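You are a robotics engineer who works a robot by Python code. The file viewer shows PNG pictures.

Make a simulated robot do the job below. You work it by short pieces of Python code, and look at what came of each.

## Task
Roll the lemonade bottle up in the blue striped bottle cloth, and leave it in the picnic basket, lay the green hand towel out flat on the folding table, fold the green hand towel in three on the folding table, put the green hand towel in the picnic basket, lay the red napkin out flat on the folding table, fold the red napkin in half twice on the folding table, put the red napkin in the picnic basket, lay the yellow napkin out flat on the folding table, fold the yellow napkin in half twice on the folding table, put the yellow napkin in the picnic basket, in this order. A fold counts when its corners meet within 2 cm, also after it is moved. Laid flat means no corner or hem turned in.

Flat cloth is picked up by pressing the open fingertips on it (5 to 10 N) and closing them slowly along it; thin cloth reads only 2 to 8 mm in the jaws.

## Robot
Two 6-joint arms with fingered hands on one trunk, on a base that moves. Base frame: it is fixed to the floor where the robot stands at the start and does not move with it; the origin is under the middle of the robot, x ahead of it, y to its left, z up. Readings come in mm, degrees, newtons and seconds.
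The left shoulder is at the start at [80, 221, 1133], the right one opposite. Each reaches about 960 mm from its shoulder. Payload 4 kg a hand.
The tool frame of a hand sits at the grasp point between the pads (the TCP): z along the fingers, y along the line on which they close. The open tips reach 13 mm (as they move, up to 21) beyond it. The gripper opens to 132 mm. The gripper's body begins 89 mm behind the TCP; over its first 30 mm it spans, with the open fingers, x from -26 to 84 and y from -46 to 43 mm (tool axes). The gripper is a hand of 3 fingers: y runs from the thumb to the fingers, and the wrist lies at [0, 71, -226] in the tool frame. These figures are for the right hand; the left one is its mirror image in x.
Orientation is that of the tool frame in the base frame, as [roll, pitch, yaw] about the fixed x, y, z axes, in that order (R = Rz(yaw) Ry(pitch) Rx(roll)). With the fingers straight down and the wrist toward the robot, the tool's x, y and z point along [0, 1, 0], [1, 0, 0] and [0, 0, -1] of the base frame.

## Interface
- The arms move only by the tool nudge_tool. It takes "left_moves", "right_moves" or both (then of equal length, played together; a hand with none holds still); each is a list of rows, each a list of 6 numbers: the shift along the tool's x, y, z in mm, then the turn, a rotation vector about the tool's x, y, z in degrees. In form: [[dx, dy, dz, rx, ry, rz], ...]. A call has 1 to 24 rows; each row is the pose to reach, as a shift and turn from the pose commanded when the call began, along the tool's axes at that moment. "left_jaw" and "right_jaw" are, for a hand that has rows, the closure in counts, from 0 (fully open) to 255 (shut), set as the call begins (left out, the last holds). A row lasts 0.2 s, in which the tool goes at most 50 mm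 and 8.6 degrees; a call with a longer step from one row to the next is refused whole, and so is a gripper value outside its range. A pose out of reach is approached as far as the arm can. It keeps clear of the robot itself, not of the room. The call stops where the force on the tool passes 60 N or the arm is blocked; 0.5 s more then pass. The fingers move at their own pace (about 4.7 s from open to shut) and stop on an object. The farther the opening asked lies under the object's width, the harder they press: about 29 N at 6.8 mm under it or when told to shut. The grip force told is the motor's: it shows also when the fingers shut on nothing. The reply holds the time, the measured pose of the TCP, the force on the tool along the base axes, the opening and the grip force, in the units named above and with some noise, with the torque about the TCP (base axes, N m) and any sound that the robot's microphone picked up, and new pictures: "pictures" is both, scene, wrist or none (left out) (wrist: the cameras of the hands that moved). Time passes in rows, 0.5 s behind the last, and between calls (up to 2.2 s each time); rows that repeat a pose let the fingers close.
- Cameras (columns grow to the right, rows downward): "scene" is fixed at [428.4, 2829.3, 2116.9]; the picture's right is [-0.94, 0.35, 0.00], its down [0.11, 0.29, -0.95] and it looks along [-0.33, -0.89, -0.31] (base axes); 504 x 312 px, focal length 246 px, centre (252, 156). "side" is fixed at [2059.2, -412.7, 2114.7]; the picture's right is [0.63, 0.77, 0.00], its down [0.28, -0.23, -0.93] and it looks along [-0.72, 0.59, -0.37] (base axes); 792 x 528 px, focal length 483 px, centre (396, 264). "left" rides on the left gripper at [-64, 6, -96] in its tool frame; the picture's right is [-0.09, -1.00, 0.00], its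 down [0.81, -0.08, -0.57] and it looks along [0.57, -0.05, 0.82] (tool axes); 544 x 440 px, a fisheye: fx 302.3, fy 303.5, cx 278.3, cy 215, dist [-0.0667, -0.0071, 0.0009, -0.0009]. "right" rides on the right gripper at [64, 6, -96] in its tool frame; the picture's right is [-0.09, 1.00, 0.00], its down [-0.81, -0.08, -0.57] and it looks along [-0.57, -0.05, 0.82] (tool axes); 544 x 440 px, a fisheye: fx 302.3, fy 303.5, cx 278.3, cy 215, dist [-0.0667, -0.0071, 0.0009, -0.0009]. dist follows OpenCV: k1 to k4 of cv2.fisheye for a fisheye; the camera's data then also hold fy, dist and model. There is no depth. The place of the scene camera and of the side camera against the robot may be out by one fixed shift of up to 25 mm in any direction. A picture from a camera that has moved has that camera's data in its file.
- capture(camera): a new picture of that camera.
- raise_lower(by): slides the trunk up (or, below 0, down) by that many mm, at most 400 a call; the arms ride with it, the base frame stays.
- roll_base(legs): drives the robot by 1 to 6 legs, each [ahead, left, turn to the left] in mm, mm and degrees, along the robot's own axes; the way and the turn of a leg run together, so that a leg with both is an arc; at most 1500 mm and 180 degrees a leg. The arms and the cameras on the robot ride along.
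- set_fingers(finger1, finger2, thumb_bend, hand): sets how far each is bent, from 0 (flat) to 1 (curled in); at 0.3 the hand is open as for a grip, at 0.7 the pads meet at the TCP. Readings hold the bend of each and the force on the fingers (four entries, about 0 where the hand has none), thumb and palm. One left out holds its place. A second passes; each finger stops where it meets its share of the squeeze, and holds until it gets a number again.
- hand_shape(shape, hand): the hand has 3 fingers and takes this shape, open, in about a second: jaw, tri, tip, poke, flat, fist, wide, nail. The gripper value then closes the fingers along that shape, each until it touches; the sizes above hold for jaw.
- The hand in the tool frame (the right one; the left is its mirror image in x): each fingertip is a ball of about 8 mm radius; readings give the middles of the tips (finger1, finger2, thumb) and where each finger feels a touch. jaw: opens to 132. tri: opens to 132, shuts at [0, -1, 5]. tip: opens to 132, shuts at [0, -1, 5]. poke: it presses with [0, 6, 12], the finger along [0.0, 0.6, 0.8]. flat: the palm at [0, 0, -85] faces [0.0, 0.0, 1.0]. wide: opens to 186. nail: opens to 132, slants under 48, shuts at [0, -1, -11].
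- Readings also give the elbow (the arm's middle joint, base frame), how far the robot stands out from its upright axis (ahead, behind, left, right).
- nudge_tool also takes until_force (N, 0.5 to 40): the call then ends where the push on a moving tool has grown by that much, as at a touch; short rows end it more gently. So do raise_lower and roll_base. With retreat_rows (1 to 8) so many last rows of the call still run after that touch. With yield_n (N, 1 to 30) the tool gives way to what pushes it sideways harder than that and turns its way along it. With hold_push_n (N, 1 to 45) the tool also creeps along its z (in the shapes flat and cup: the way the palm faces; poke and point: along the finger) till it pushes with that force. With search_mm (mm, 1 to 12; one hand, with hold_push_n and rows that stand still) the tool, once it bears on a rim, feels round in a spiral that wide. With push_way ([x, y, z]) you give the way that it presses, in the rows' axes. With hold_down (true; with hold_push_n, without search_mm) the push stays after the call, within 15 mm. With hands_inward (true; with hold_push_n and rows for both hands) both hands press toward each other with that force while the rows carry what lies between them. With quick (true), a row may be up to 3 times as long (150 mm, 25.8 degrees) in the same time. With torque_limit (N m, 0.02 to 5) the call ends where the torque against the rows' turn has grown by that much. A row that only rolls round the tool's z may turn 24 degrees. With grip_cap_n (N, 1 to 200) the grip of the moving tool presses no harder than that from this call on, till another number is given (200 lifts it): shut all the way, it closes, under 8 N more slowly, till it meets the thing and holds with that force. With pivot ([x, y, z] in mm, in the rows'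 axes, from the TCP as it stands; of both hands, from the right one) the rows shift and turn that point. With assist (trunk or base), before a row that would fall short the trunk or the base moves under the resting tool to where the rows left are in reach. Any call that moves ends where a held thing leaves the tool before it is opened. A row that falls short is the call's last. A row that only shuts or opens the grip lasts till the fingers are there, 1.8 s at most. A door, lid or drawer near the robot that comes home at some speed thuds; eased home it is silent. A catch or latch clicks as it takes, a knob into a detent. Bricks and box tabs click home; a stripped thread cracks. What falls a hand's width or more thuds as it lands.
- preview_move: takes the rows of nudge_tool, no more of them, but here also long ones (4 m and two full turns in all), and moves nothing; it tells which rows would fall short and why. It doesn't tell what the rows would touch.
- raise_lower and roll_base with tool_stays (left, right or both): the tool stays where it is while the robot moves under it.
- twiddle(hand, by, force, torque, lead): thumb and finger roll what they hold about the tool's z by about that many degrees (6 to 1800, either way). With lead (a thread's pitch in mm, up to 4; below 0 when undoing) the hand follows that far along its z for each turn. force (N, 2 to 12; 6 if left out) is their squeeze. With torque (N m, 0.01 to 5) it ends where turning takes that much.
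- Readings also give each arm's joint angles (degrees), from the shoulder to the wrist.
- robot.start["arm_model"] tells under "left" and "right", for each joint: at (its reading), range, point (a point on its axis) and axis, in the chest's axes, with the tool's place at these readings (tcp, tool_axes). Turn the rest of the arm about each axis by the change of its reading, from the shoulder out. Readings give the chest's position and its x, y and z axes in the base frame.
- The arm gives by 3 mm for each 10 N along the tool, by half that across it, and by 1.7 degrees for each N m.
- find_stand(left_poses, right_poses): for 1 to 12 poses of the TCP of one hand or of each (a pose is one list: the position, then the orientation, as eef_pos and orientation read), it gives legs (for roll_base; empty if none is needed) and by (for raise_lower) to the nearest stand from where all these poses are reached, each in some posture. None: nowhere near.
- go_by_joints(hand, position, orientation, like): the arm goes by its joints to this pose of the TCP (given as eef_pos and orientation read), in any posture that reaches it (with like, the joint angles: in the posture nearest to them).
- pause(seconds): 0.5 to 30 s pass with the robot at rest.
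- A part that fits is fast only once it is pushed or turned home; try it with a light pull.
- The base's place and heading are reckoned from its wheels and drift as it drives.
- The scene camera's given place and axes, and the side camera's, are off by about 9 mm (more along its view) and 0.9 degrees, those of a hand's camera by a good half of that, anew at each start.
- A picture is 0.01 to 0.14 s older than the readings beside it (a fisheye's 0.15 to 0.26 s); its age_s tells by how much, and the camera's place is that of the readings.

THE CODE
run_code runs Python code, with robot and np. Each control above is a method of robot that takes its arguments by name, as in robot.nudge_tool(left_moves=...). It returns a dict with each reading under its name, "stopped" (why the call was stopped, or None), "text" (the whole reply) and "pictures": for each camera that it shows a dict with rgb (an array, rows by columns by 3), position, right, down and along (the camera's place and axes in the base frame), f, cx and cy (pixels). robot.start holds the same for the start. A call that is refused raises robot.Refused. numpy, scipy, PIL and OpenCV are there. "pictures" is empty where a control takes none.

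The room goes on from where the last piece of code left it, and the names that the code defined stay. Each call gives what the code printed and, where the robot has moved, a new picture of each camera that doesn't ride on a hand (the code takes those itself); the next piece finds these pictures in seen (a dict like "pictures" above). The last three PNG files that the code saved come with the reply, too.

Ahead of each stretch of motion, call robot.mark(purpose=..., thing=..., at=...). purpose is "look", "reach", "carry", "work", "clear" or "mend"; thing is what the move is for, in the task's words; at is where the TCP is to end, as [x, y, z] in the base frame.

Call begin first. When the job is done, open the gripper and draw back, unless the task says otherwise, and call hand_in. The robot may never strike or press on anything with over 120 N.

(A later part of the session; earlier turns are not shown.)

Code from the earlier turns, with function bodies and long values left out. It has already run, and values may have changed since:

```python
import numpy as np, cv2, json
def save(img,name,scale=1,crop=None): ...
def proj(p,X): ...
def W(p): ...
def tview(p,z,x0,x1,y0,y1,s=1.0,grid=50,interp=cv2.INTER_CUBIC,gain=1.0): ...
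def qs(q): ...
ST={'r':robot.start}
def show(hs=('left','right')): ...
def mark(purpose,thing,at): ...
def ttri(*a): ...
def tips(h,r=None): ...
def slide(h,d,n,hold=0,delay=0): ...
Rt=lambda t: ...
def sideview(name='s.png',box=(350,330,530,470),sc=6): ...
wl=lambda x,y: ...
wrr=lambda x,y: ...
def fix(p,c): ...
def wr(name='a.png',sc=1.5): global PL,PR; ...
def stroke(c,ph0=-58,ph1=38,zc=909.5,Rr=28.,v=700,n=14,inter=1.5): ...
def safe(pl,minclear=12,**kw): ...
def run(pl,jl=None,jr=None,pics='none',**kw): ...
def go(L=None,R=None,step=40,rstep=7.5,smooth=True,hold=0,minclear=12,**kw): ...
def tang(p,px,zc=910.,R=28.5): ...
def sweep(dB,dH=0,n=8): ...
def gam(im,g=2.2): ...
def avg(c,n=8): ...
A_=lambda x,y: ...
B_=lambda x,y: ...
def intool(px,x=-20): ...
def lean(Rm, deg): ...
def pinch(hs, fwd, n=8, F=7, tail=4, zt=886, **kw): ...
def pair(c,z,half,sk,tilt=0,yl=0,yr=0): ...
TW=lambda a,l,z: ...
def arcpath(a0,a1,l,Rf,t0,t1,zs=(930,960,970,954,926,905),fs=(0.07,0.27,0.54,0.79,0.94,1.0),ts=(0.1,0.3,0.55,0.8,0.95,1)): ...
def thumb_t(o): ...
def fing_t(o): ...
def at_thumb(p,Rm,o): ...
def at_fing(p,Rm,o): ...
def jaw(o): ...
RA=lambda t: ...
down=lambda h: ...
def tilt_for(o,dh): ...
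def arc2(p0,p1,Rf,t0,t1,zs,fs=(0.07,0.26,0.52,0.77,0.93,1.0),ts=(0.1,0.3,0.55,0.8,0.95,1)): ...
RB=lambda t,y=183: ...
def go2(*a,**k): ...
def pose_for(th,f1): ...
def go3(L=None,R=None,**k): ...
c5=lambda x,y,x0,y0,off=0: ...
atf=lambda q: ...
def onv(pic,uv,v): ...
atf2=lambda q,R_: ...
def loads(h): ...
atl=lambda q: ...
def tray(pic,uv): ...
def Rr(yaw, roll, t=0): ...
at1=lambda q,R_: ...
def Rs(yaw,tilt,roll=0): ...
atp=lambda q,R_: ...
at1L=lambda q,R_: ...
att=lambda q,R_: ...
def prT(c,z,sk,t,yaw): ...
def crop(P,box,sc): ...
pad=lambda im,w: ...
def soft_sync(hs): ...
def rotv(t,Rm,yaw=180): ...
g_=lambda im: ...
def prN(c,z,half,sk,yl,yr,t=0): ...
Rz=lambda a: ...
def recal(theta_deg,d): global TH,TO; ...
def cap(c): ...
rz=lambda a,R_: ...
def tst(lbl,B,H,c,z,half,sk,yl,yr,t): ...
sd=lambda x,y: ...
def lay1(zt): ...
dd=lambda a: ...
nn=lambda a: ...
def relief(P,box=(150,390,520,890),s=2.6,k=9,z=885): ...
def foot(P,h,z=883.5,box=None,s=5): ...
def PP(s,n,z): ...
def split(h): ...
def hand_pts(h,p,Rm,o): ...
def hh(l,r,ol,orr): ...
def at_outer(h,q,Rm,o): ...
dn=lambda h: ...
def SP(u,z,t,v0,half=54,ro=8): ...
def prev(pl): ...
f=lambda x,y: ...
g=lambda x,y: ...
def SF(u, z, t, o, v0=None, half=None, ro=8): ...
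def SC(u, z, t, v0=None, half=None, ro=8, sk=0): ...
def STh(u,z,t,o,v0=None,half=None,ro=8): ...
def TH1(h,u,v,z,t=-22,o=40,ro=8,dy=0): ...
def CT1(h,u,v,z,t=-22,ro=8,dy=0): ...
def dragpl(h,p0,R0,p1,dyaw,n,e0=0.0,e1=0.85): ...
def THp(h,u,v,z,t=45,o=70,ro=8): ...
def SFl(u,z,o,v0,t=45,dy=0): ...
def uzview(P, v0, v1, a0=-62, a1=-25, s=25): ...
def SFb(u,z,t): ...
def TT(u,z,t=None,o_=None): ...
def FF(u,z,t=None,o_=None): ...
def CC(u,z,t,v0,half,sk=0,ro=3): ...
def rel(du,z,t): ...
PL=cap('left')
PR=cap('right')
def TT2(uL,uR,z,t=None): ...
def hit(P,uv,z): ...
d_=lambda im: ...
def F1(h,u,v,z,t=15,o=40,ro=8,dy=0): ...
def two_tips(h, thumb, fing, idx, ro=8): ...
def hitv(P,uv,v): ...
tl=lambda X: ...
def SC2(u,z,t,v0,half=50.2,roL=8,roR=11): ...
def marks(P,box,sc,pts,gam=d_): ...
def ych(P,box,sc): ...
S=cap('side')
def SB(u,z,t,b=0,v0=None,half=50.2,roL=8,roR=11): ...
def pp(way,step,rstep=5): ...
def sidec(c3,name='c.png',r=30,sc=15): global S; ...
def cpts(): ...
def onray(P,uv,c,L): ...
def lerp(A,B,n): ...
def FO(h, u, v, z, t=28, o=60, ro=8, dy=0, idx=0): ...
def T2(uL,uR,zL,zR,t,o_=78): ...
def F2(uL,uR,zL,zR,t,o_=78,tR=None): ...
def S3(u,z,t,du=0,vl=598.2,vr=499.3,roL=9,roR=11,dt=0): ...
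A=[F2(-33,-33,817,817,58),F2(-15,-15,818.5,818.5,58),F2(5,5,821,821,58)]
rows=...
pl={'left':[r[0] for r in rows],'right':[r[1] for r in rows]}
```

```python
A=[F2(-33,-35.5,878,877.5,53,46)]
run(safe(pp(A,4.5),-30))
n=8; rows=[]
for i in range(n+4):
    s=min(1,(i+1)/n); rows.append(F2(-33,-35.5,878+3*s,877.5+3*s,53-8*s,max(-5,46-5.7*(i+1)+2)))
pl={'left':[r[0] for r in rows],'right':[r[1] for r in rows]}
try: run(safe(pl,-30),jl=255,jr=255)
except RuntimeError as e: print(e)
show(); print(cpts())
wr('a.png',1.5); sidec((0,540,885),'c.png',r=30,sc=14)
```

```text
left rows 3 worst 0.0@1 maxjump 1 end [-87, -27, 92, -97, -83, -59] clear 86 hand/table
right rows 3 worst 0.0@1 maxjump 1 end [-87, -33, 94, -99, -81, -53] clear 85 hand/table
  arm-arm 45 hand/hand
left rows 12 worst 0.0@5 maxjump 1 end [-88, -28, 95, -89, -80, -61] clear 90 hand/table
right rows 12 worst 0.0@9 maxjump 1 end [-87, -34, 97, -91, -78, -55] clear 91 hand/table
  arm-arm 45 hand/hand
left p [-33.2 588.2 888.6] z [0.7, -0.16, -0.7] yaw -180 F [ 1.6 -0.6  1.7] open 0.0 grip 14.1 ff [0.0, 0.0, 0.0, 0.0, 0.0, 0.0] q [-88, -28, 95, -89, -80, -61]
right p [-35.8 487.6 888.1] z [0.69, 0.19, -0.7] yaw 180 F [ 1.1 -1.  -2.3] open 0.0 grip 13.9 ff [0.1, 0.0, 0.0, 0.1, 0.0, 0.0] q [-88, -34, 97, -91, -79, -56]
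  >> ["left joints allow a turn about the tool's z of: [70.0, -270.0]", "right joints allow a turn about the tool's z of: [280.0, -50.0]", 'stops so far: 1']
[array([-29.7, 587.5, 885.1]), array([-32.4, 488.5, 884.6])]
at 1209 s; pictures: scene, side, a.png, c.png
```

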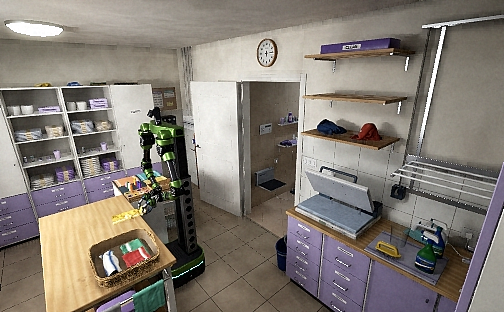

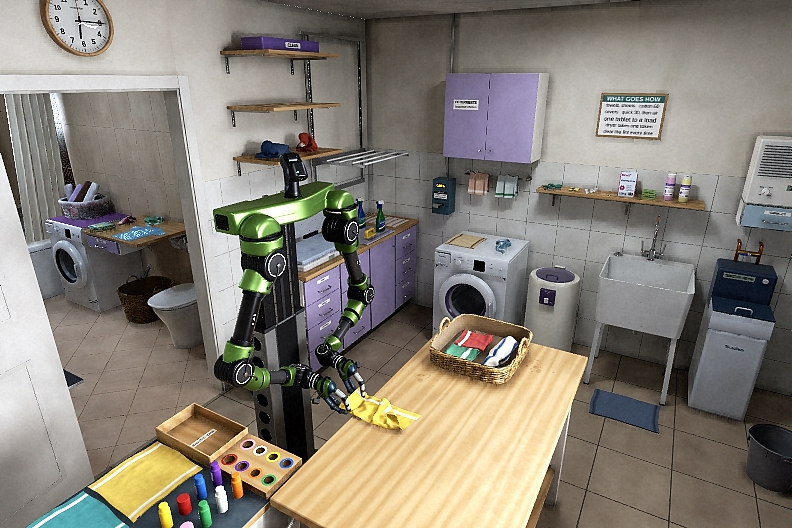

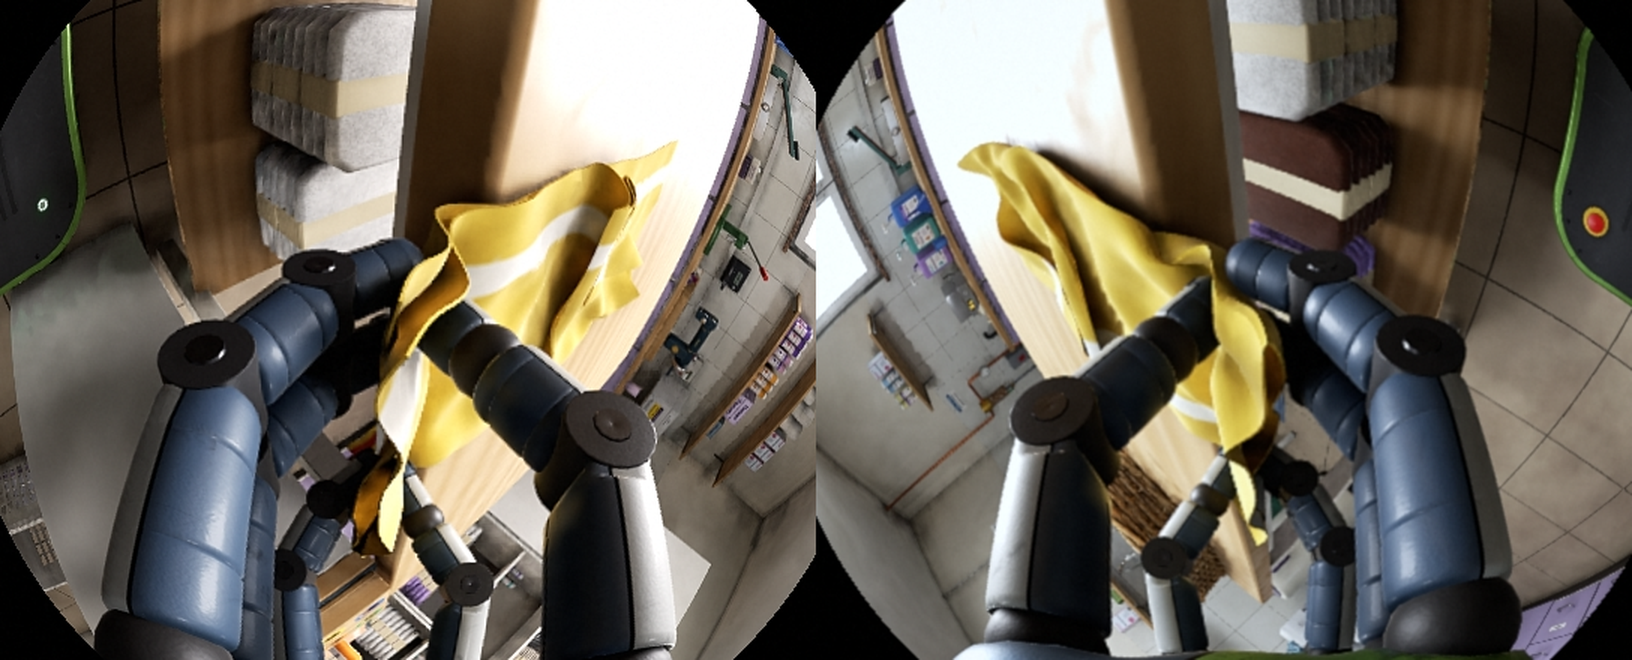

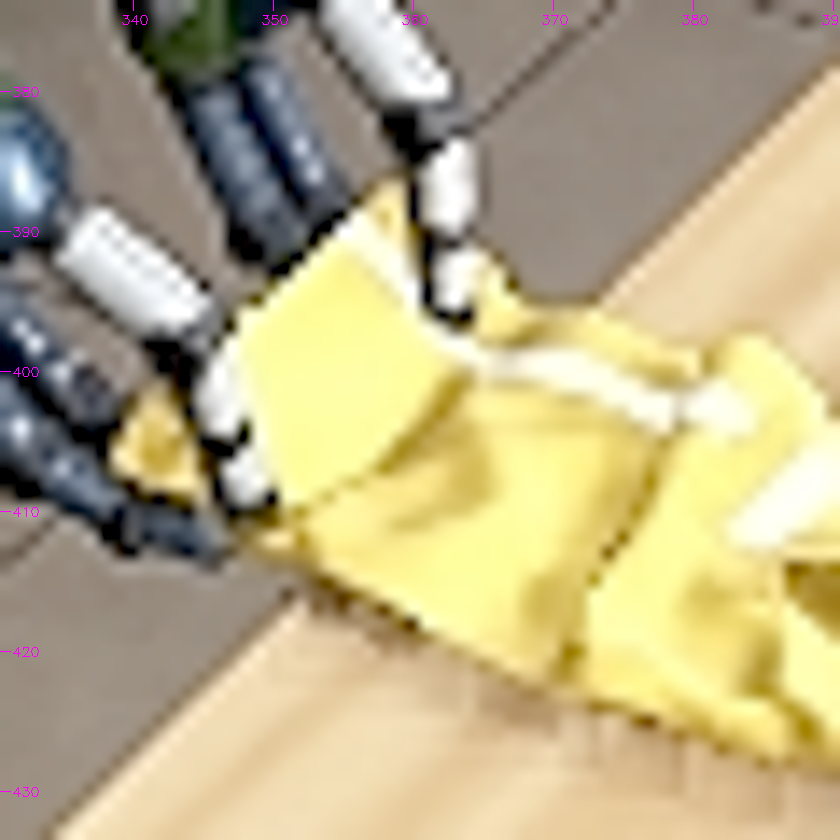

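```python
def S4(u,z,t,du=0,vl=587.5,vr=488.5,dz=0,dv=0):
    out=[]
    for sg,ro,vv,uu,zz in((1,9,vl+dv,u,z),(-1,11,vr+dv,u+du,z+dz)):
        Rm=rotv(t,Rr(180,-sg*ro)); out.append((np.array([uu,vv,zz],float)-Rm@[0,0,5.],Rm))
    return out
for uend,tend in((25,0),(25,10),(60,0),(60,10),(100,5)):
    way=[S4(-24,925,41,-2),S4(-10+uend*0.1,1000,30,-1),S4(uend*0.5,1080,18+tend*0.4),S4(uend*0.85,1150,7+tend*0.8),S4(uend,1200,tend)]
    pl=pp(way,[14,24,26,26,20],5); print(uend,tend,len(pl['left']))
    try: safe(pl,-30)
    except Exception as e: print(e)
```

```text
25 0 15
left rows 15 worst 7.6@13 maxjump 11 end [-38, 4, 147, -19, -113, -153] clear 97 hand/table
right rows 15 worst 29.9@13 maxjump 14 end [-28, 3, 147, -10, -113, -156] clear 97 hand/table
  arm-arm 27 hand/hand
plan not ok
25 10 15
left rows 15 worst 25.9@14 maxjump 9 end [-44, 0, 147, -28, -103, -151] clear 97 hand/table
right rows 15 worst 51.3@14 maxjump 11 end [-34, -2, 147, -19, -101, -154] clear 97 hand/table
  arm-arm 1 hand/hand
plan not ok
60 0 16
left rows 16 worst 0.0@4 maxjump 10 end [-33, 7, 144, -16, -111, -154] clear 96 hand/table
right rows 16 worst 6.9@13 maxjump 14 end [-24, 4, 147, -8, -111, -157] clear 97 hand/table
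  arm-arm 42 hand/hand
plan not ok
60 10 15
left rows 15 worst 4.5@14 maxjump 10 end [-38, 1, 147, -23, -101, -153] clear 97 hand/table
right rows 15 worst 26.8@14 maxjump 13 end [-28, 0, 147, -14, -99, -157] clear 98 hand/table
  arm-arm 31 hand/hand
plan not ok
100 5 16
left rows 16 worst 0.0@15 maxjump 10 end [-31, 8, 140, -16, -104, -156] clear 97 hand/table
right rows 16 worst 0.0@12 maxjump 14 end [-22, 5, 144, -8, -103, -159] clear 98 hand/table
  arm-arm 45 hand/hand
at 1209 s; pictures: none, as the robot has not moved
```

```python
print([l for l in ST['r']['text'].split('\n') if l.startswith(('trunk','chest','robot x'))])
for uend,tend in((25,-12),(45,-8),(45,-14),(70,-5)):
    way=[S4(-22,925,40,-2),S4(-5+uend*0.1,1000,26,-1),S4(uend*0.55+5,1080,10+tend*0.4),S4(uend*0.9,1150,2+tend*0.9),S4(uend,1200,tend)]
    pl=pp(way,[14,24,26,26,20],5); print(uend,tend,len(pl['left']))
    try: safe(pl,-30)
    except Exception as e: print(e)
```

```text
['trunk travel left (down, up): [-768.0, 72.0]', 'robot x, y, heading: [431.0, 409.1, 23.8]', 'chest position: [429.5, 414.2, 1515.1]', 'chest axes: [[0.9141, 0.4056, -0.0006], [-0.4056, 0.9141, 0.0002], [0.0006, 0.0, 1.0]]']
25 -12 16
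left rows 16 worst 31.2@15 maxjump 11 end [-32, 4, 143, -9, -115, -151] clear 96 hand/table
right rows 16 worst 28.5@15 maxjump 15 end [-23, 1, 147, -2, -115, -154] clear 97 hand/table
  arm-arm 45 hand/hand
plan not ok
45 -8 16
left rows 16 worst 16.0@15 maxjump 12 end [-31, 7, 142, -11, -115, -153] clear 96 hand/table
right rows 16 worst 13.9@15 maxjump 15 end [-22, 4, 146, -4, -115, -156] clear 97 hand/table
  arm-arm 45 hand/hand
plan not ok
45 -14 17
left rows 17 worst 34.0@16 maxjump 11 end [-29, 7, 139, -6, -115, -151] clear 96 hand/table
right rows 17 worst 32.4@16 maxjump 15 end [-20, 4, 142, 0, -115, -155] clear 97 hand/table
  arm-arm 45 hand/hand
plan not ok
70 -5 16
left rows 16 worst 1.8@15 maxjump 13 end [-30, 11, 140, -12, -115, -154] clear 96 hand/table
right rows 16 worst 0.7@15 maxjump 16 end [-22, 8, 143, -5, -115, -157] clear 97 hand/table
  arm-arm 45 hand/hand
at 1209 s; pictures: none, as the robot has not moved
```

```python
way=[S4(-22,925,40,-2),S4(2,1000,27,-1),S4(42,1080,12),S4(70,1150,3),S4(80,1195,-1)]
pl=pp(way,[14,24,24,22,18],5); print(len(pl['left'])); safe(pl,-30)
mark('mend','yellow napkin',(80,538,1200))
run(pl); show(); print(cpts())
wr('a.png',1.5); sidec((80,540,1050),'c.png',r=50,sc=9)
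```

```text
17
left rows 17 worst 0.0@16 maxjump 11 end [-31, 9, 140, -14, -110, -155] clear 96 hand/table
right rows 17 worst 0.0@16 maxjump 14 end [-22, 6, 144, -6, -110, -158] clear 97 hand/table
  arm-arm 45 hand/hand
left p [  80.3  588.3 1199.6] z [-0.02, -0.15, -0.99] yaw 180 F [ 0.1 -0.   0.3] open 0.0 grip 13.9 ff [0.1, 0.0, 0.0, 0.0, 0.0, 0.0] q [-31, 9, 141, -14, -111, -155]
right p [  80.6  487.3 1200.1] z [-0.02, 0.19, -0.98] yaw -180 F [-0.1  0.5 -1.1] open 0.0 grip 14.2 ff [0.1, 0.1, 0.0, 0.0, 0.1, 0.0] q [-22, 6, 144, -6, -110, -158]
  >> ["left joints allow a turn about the tool's z of: [20.0, -10.0]", "right joints allow a turn about the tool's z of: [10.0, -20.0]", 'stops so far: 1']
[array([  80.2,  587.5, 1194.7]), array([  80.5,  488.3, 1195.2])]
at 1214 s; pictures: scene, side, a.png, c.png
```

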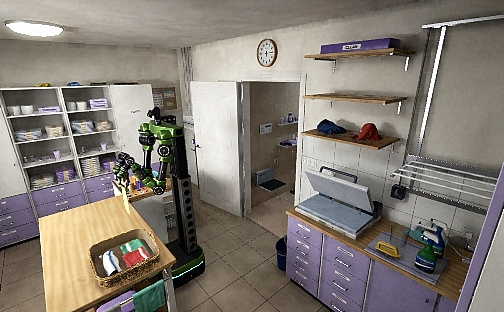

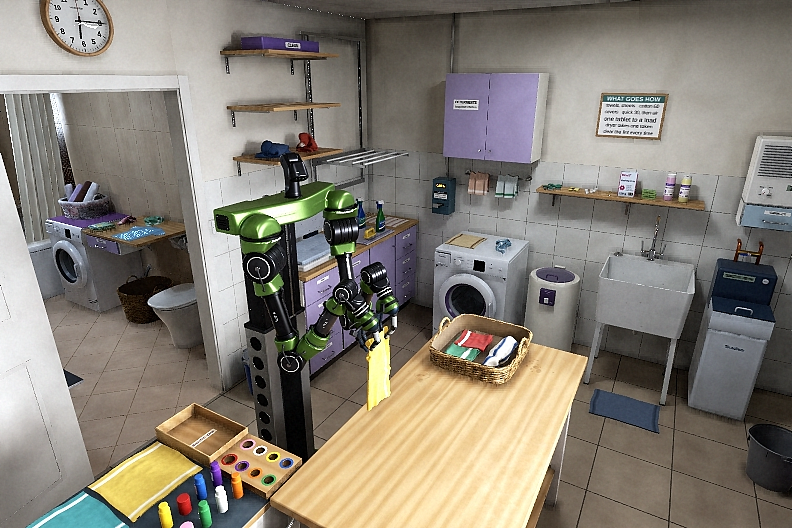

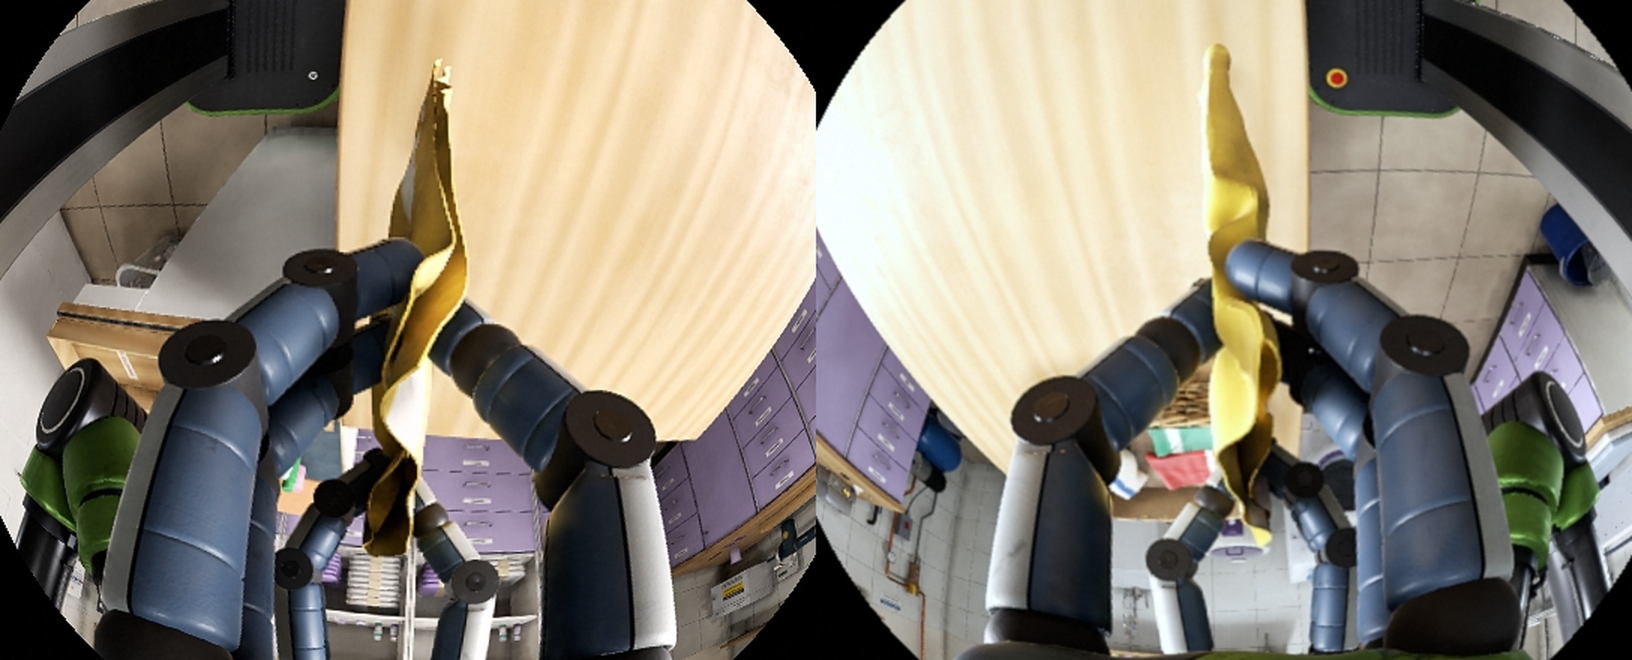

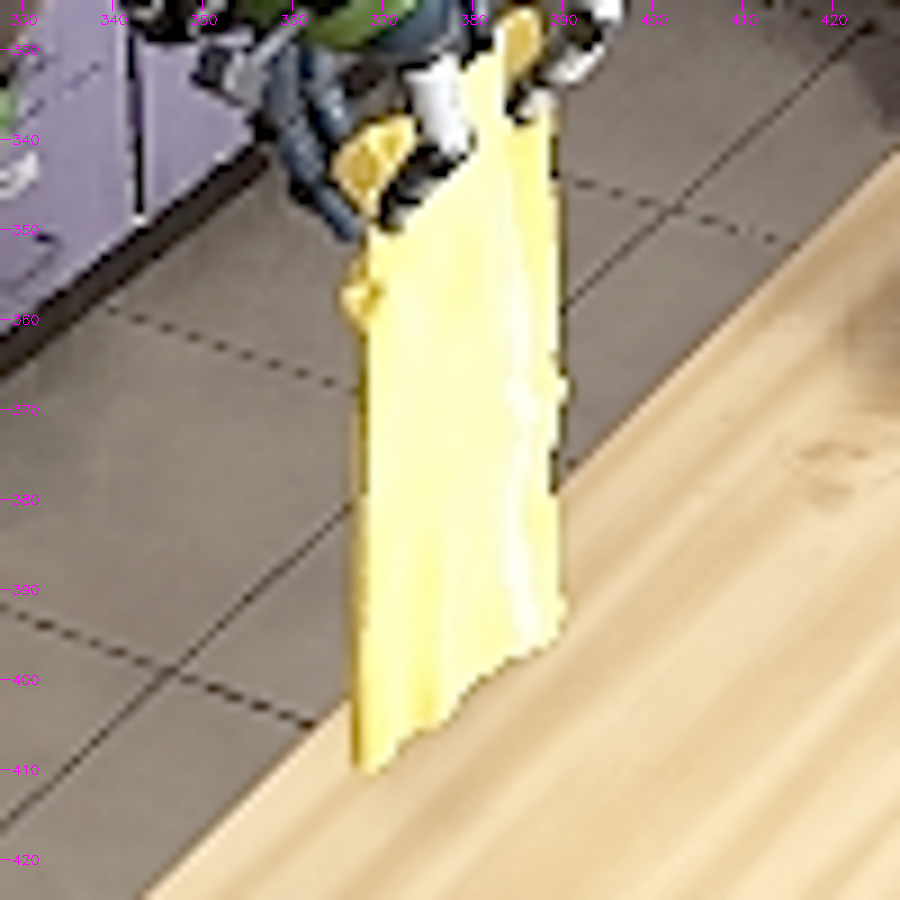

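```python
print('fold',ttri((PR,g(1216,45)),(S,(368,410.5))))
print('hem',ttri((PL,f(440,60)),(S,(390,394))))
for z in(905,915,925): print(z,hit(PR,g(1216,45),z),hit(PL,f(440,60),z))
save(np.hstack([crop(PL,(260,25,330,125),9),crop(PR,(235,15,305,115),9)]),'a.png')
SS=cap('scene'); SS['rgb']=avg('scene',6); c=proj(SS,W(np.array([80,540,1050.]))[None])[0].astype(int); save(g_(crop(SS,(c[0]-25,c[1]-25,c[0]+25,c[1]+25),16)),'b.png')
```

```text
fold (array([ 82.9, 465.6, 937.4]), array([1.6, 1.6]))
hem (array([ 90.5, 606. , 926.2]), array([2.6, 2.6]))
905 [ 84.9 472.8 905. ] [ 88.9 601.  905. ]
915 [ 84.7 470.9 915. ] [ 88.6 602.7 915. ]
925 [ 84.4 469.  925. ] [ 88.3 604.5 925. ]
at 1214 s; pictures: a.png, b.png
```

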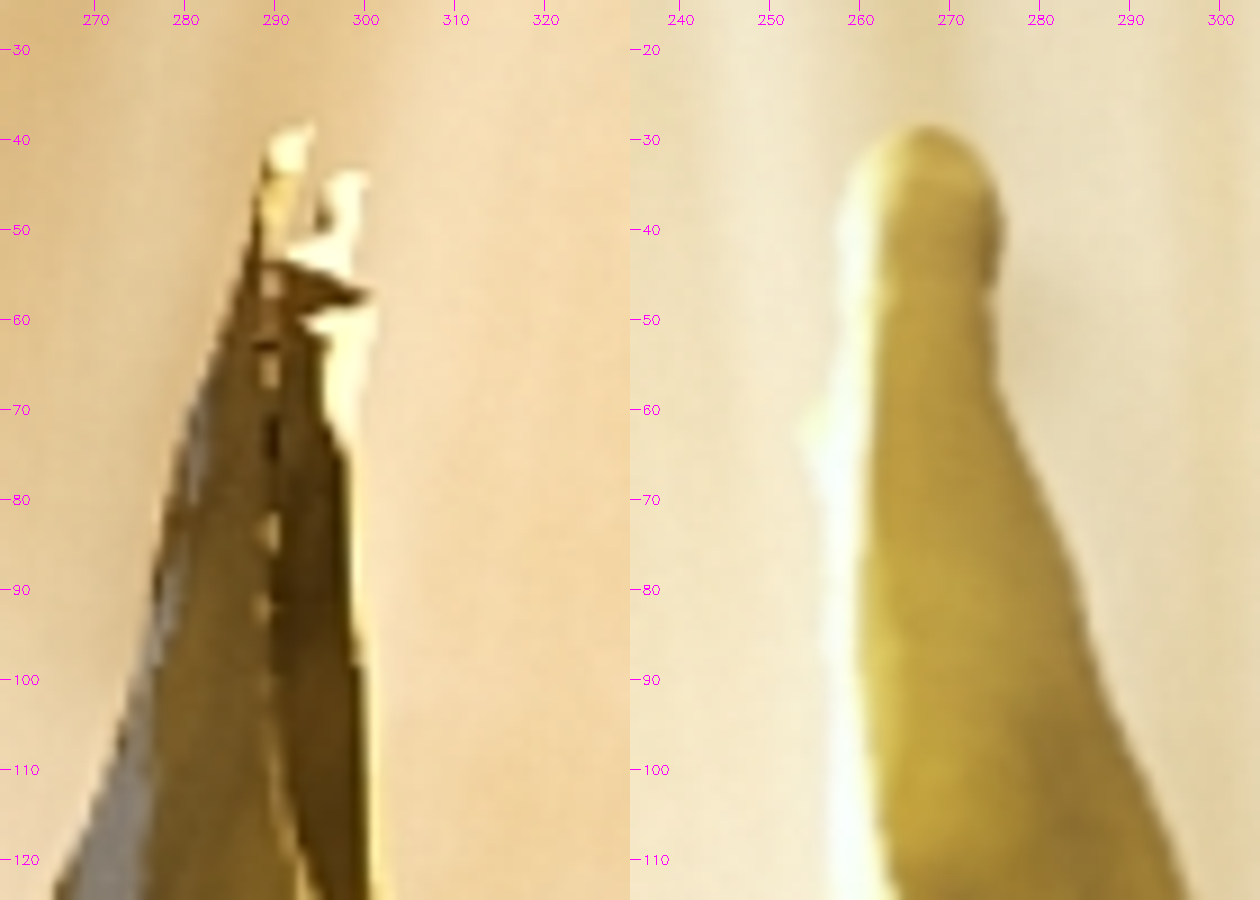

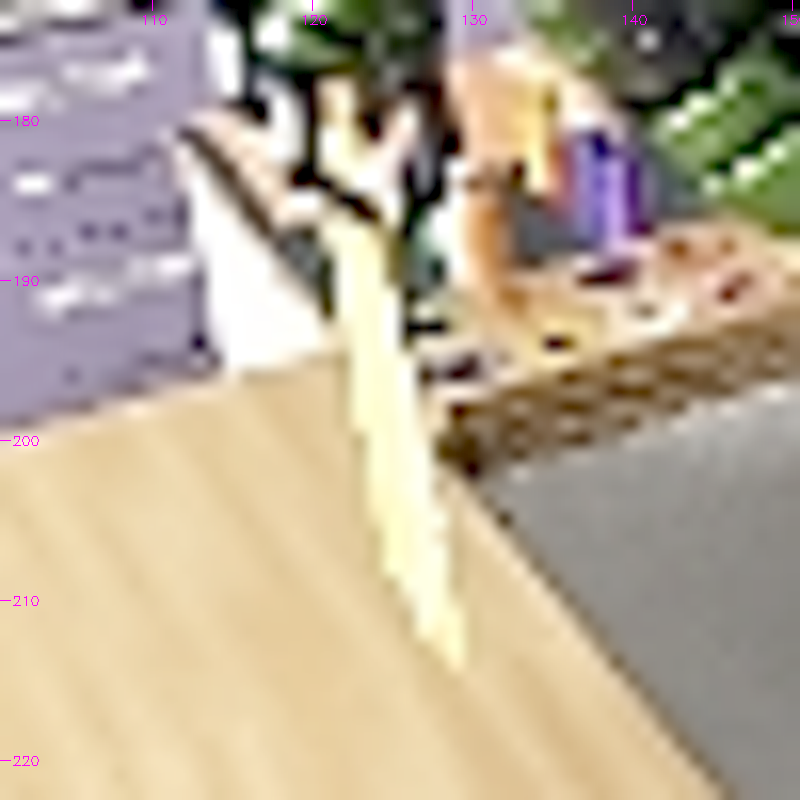

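```python
way=[S4(74,1165,-2),S4(82,1148,-3),S4(106,1133,-6),S4(138,1107,-10),S4(172,1073,-12),S4(202,1043,-10),S4(218,1020,-4)]
pl=pp(way,[12,10,12,14,14,14,10],4); print(len(pl['left'])); safe(pl,-14)
mark('work','yellow napkin',(218,538,1025))
run(pl); show(); print(cpts())
wr('a.png',1.5); sidec((150,540,950),'c.png',r=40,sc=11)
a=tview(PL,885,40,260,440,660,3.6,20); b=tview(PR,885,40,260,440,660,3.6,20)
save(np.hstack([g_(a),g_(b)]),'b.png')
```

```text
20
left rows 20 worst 0.0@12 maxjump 3 end [-21, 11, 102, -6, -76, -156] clear 208 hand/table
right rows 20 worst 0.0@0 maxjump 3 end [-15, 9, 105, 0, -76, -161] clear 208 hand/table
  arm-arm 45 hand/hand
left p [ 217.6  588.3 1025.2] z [-0.07, -0.15, -0.99] yaw 180 F [-0.9 -0.8  1.1] open 0.0 grip 13.7 ff [0.0, 0.0, 0.1, 0.0, 0.0, 0.1] q [-21, 11, 103, -6, -77, -156]
right p [ 218.4  487.5 1025.3] z [-0.07, 0.19, -0.98] yaw 180 F [-0.4  0.5  0.4] open 0.0 grip 14.2 ff [0.1, 0.0, 0.0, 0.0, 0.0, 0.0] q [-15, 8, 105, 0, -76, -161]
  >> ["left joints allow a turn about the tool's z of: [10.0, -70.0]", "right joints allow a turn about the tool's z of: [80.0, -10.0]", 'stops so far: 1']
[array([ 217.3,  587.5, 1020.3]), array([ 218.1,  488.5, 1020.4])]
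at 1219 s; pictures: scene, side, a.png, c.png, b.png
```

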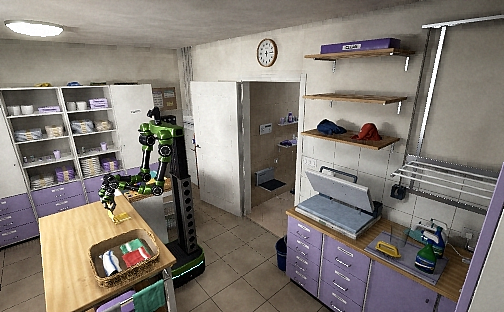

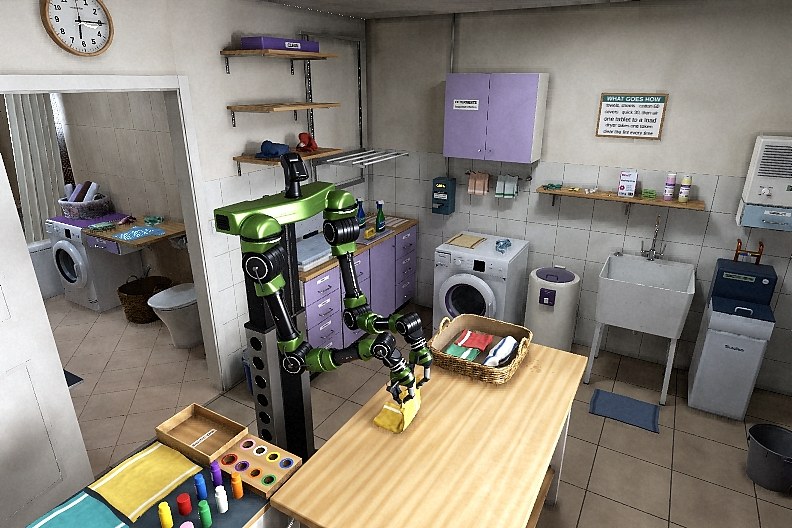

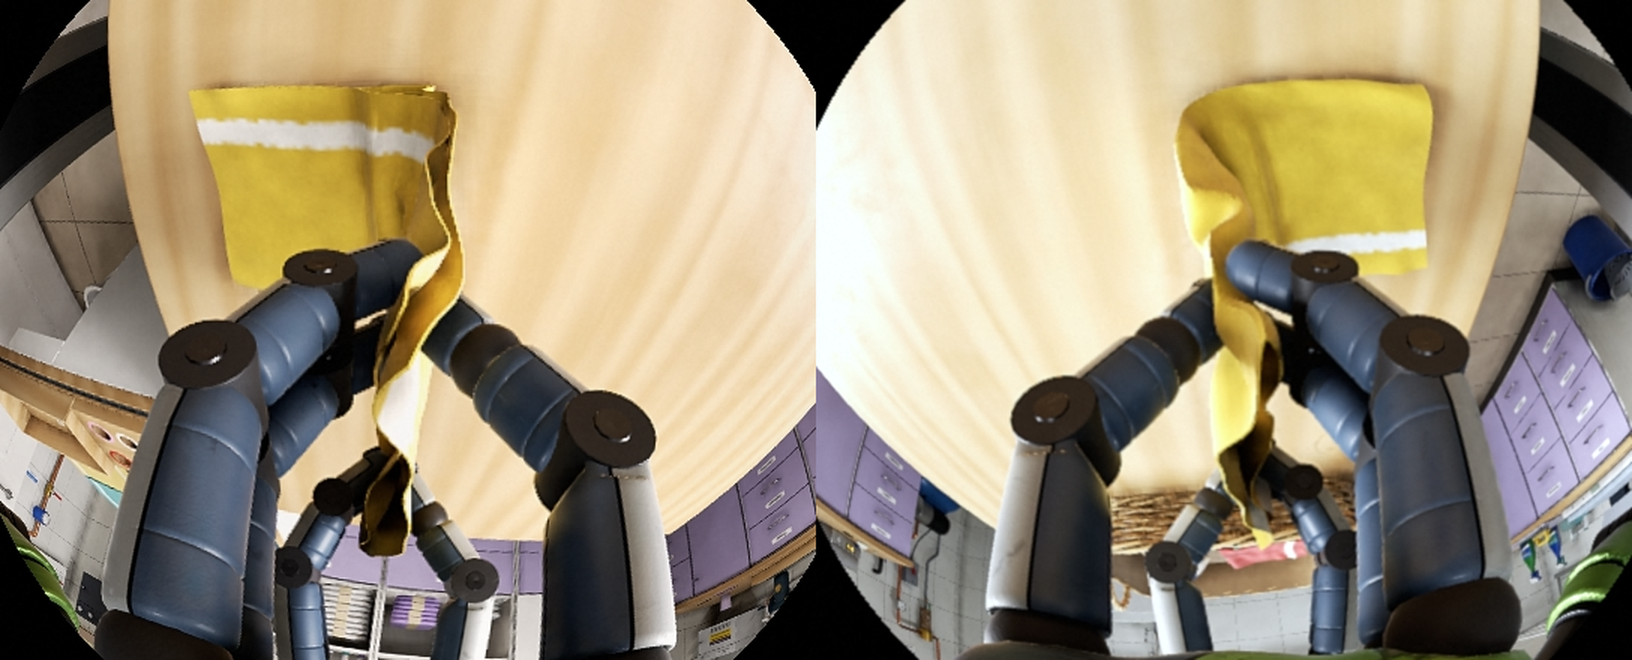

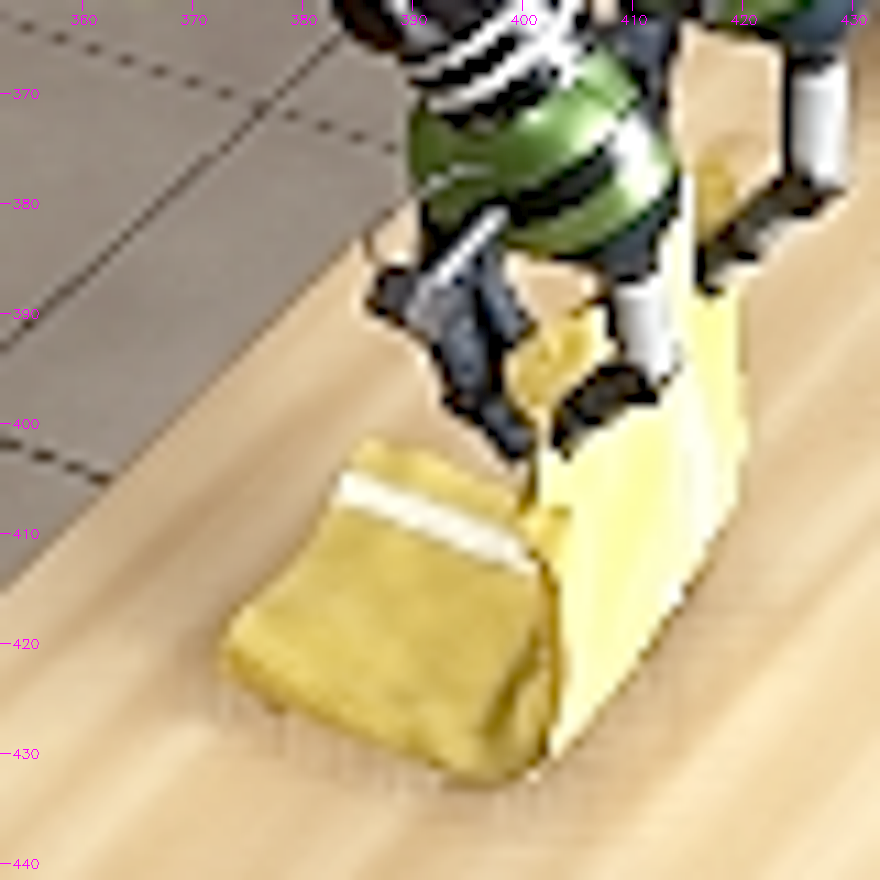

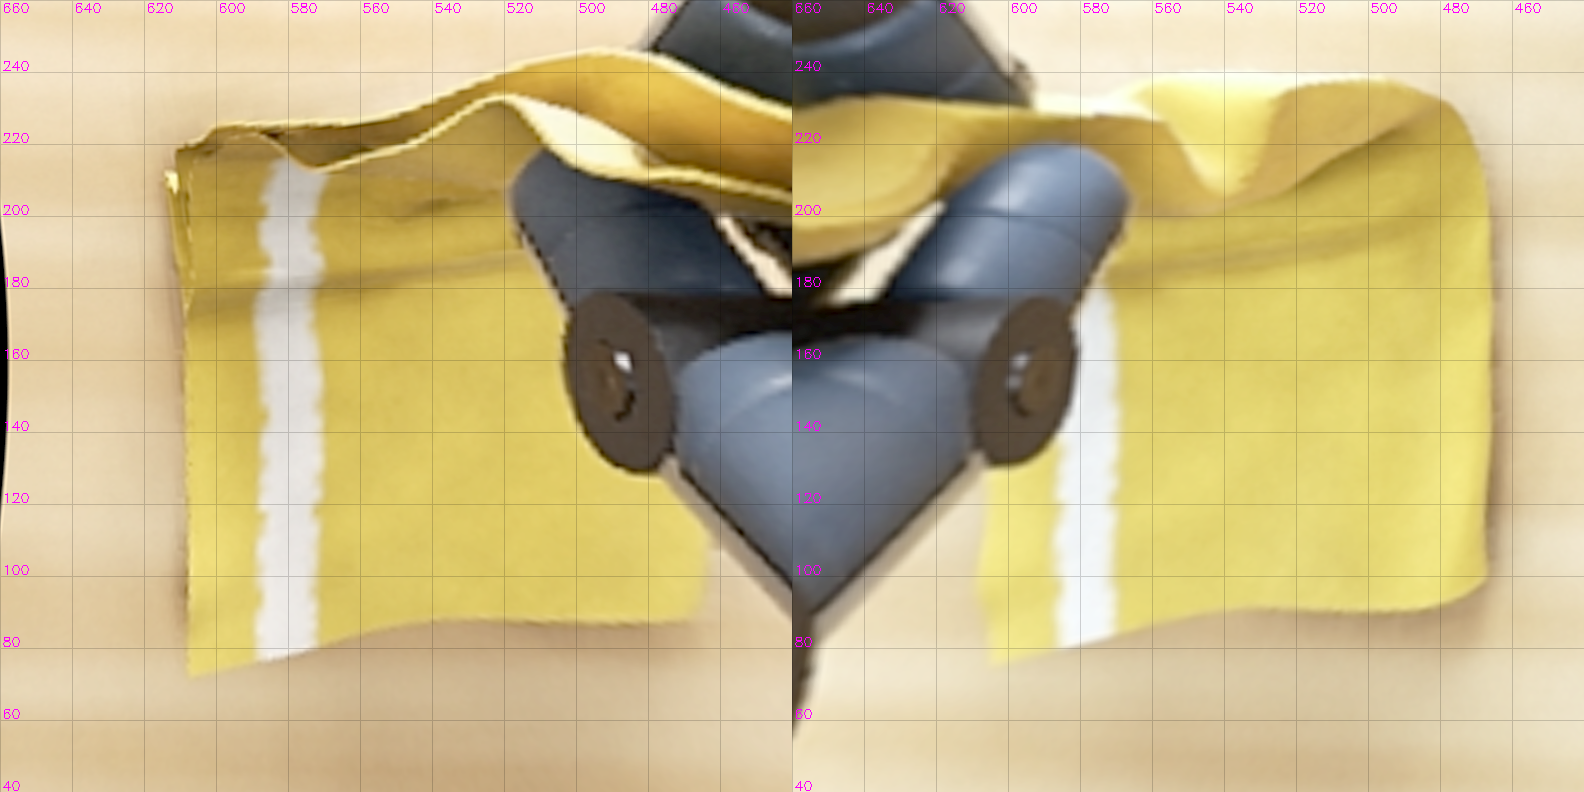

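```python
PLa=dict(PL); PLa['rgb']=avg('left',6); PRa=dict(PR); PRa['rgb']=avg('right',6)
def enh(im,lo=40,hi=240): return np.clip((im.astype(float)-lo)*255/(hi-lo),0,255).astype(np.uint8)
save(crop(PLa,(115,40,310,110),8),'a.png')
save(crop(PRa,(370,40,430,200),6),'b.png')
print('F hem corner',ttri((PL,f(190,90)),(PR,g(1427,268))))
print('fold corner',ttri((PL,f(236,286)),(PR,g(1422,86))))
```

```text
F hem corner (array([ 73.1, 607.7, 883.2]), array([0.6, 0.6]))
fold corner (array([ 96.9, 467.9, 888.8]), array([3.9, 3.9]))
at 1219 s; pictures: a.png, b.png
```

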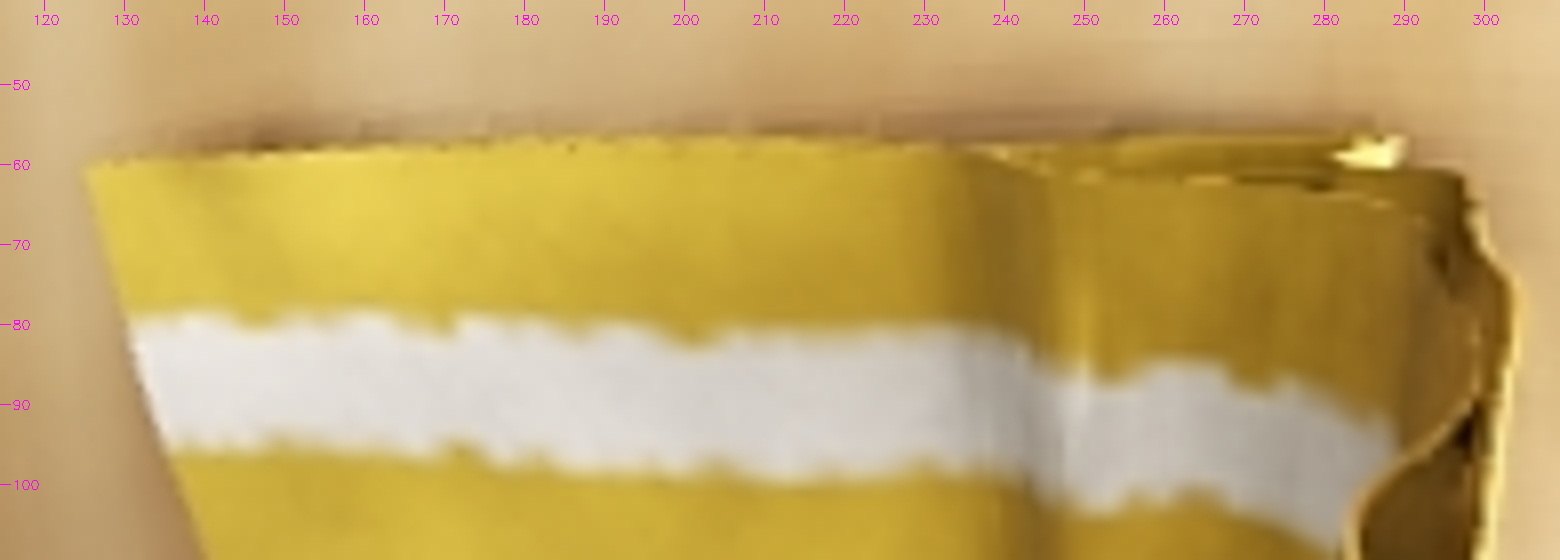

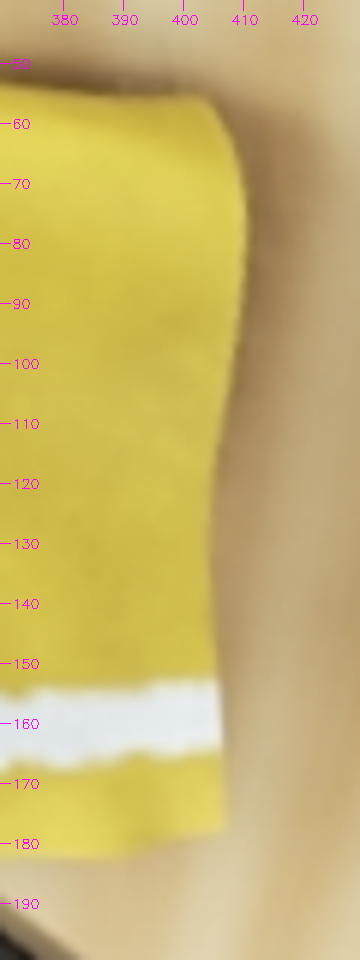

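```python
way=[S4(211,1009,5,2),S4(184,995,16,5),S4(152,972,27,8),S4(126,942,35,11)]
pl=pp(way,[8,11,12,11],4); print(len(pl['left'])); safe(pl,-14)
mark('work','yellow napkin',(128,538,946))
run(pl); show(); print(cpts())
wr('a.png',1.5); sidec((150,540,910),'c.png',r=35,sc=12)
a=tview(PL,885,40,260,440,660,3.6,20); b=tview(PR,885,40,260,440,660,3.6,20)
save(np.hstack([g_(a),g_(b)]),'b.png')
```

```text
13
left rows 13 worst 0.0@7 maxjump 8 end [-41, -21, 107, -70, -35, -96] clear 109 hand/table
right rows 13 worst 0.0@6 maxjump 12 end [-29, -24, 108, -64, -22, -103] clear 109 hand/table
  arm-arm 45 hand/hand
left p [122.9 588.3 946.2] z [0.57, -0.16, -0.81] yaw -180 F [ 1.  -0.8  1.3] open 0.0 grip 14.1 ff [0.1, 0.0, 0.1, 0.0, 0.1, 0.1] q [-41, -21, 107, -70, -35, -96]
right p [133.2 487.8 946.5] z [0.56, 0.19, -0.8] yaw -180 F [ 0.7 -0.1 -1.6] open 0.0 grip 13.9 ff [0.0, 0.0, 0.0, 0.1, 0.0, 0.0] q [-29, -24, 108, -64, -22, -104]
  >> ["left joints allow a turn about the tool's z of: [20.0, -310.0]", "right joints allow a turn about the tool's z of: [330.0, -10.0]", 'stops so far: 1']
[array([125.7, 587.5, 942.2]), array([136. , 488.8, 942.5])]
at 1223 s; pictures: scene, side, a.png, c.png, b.png
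```

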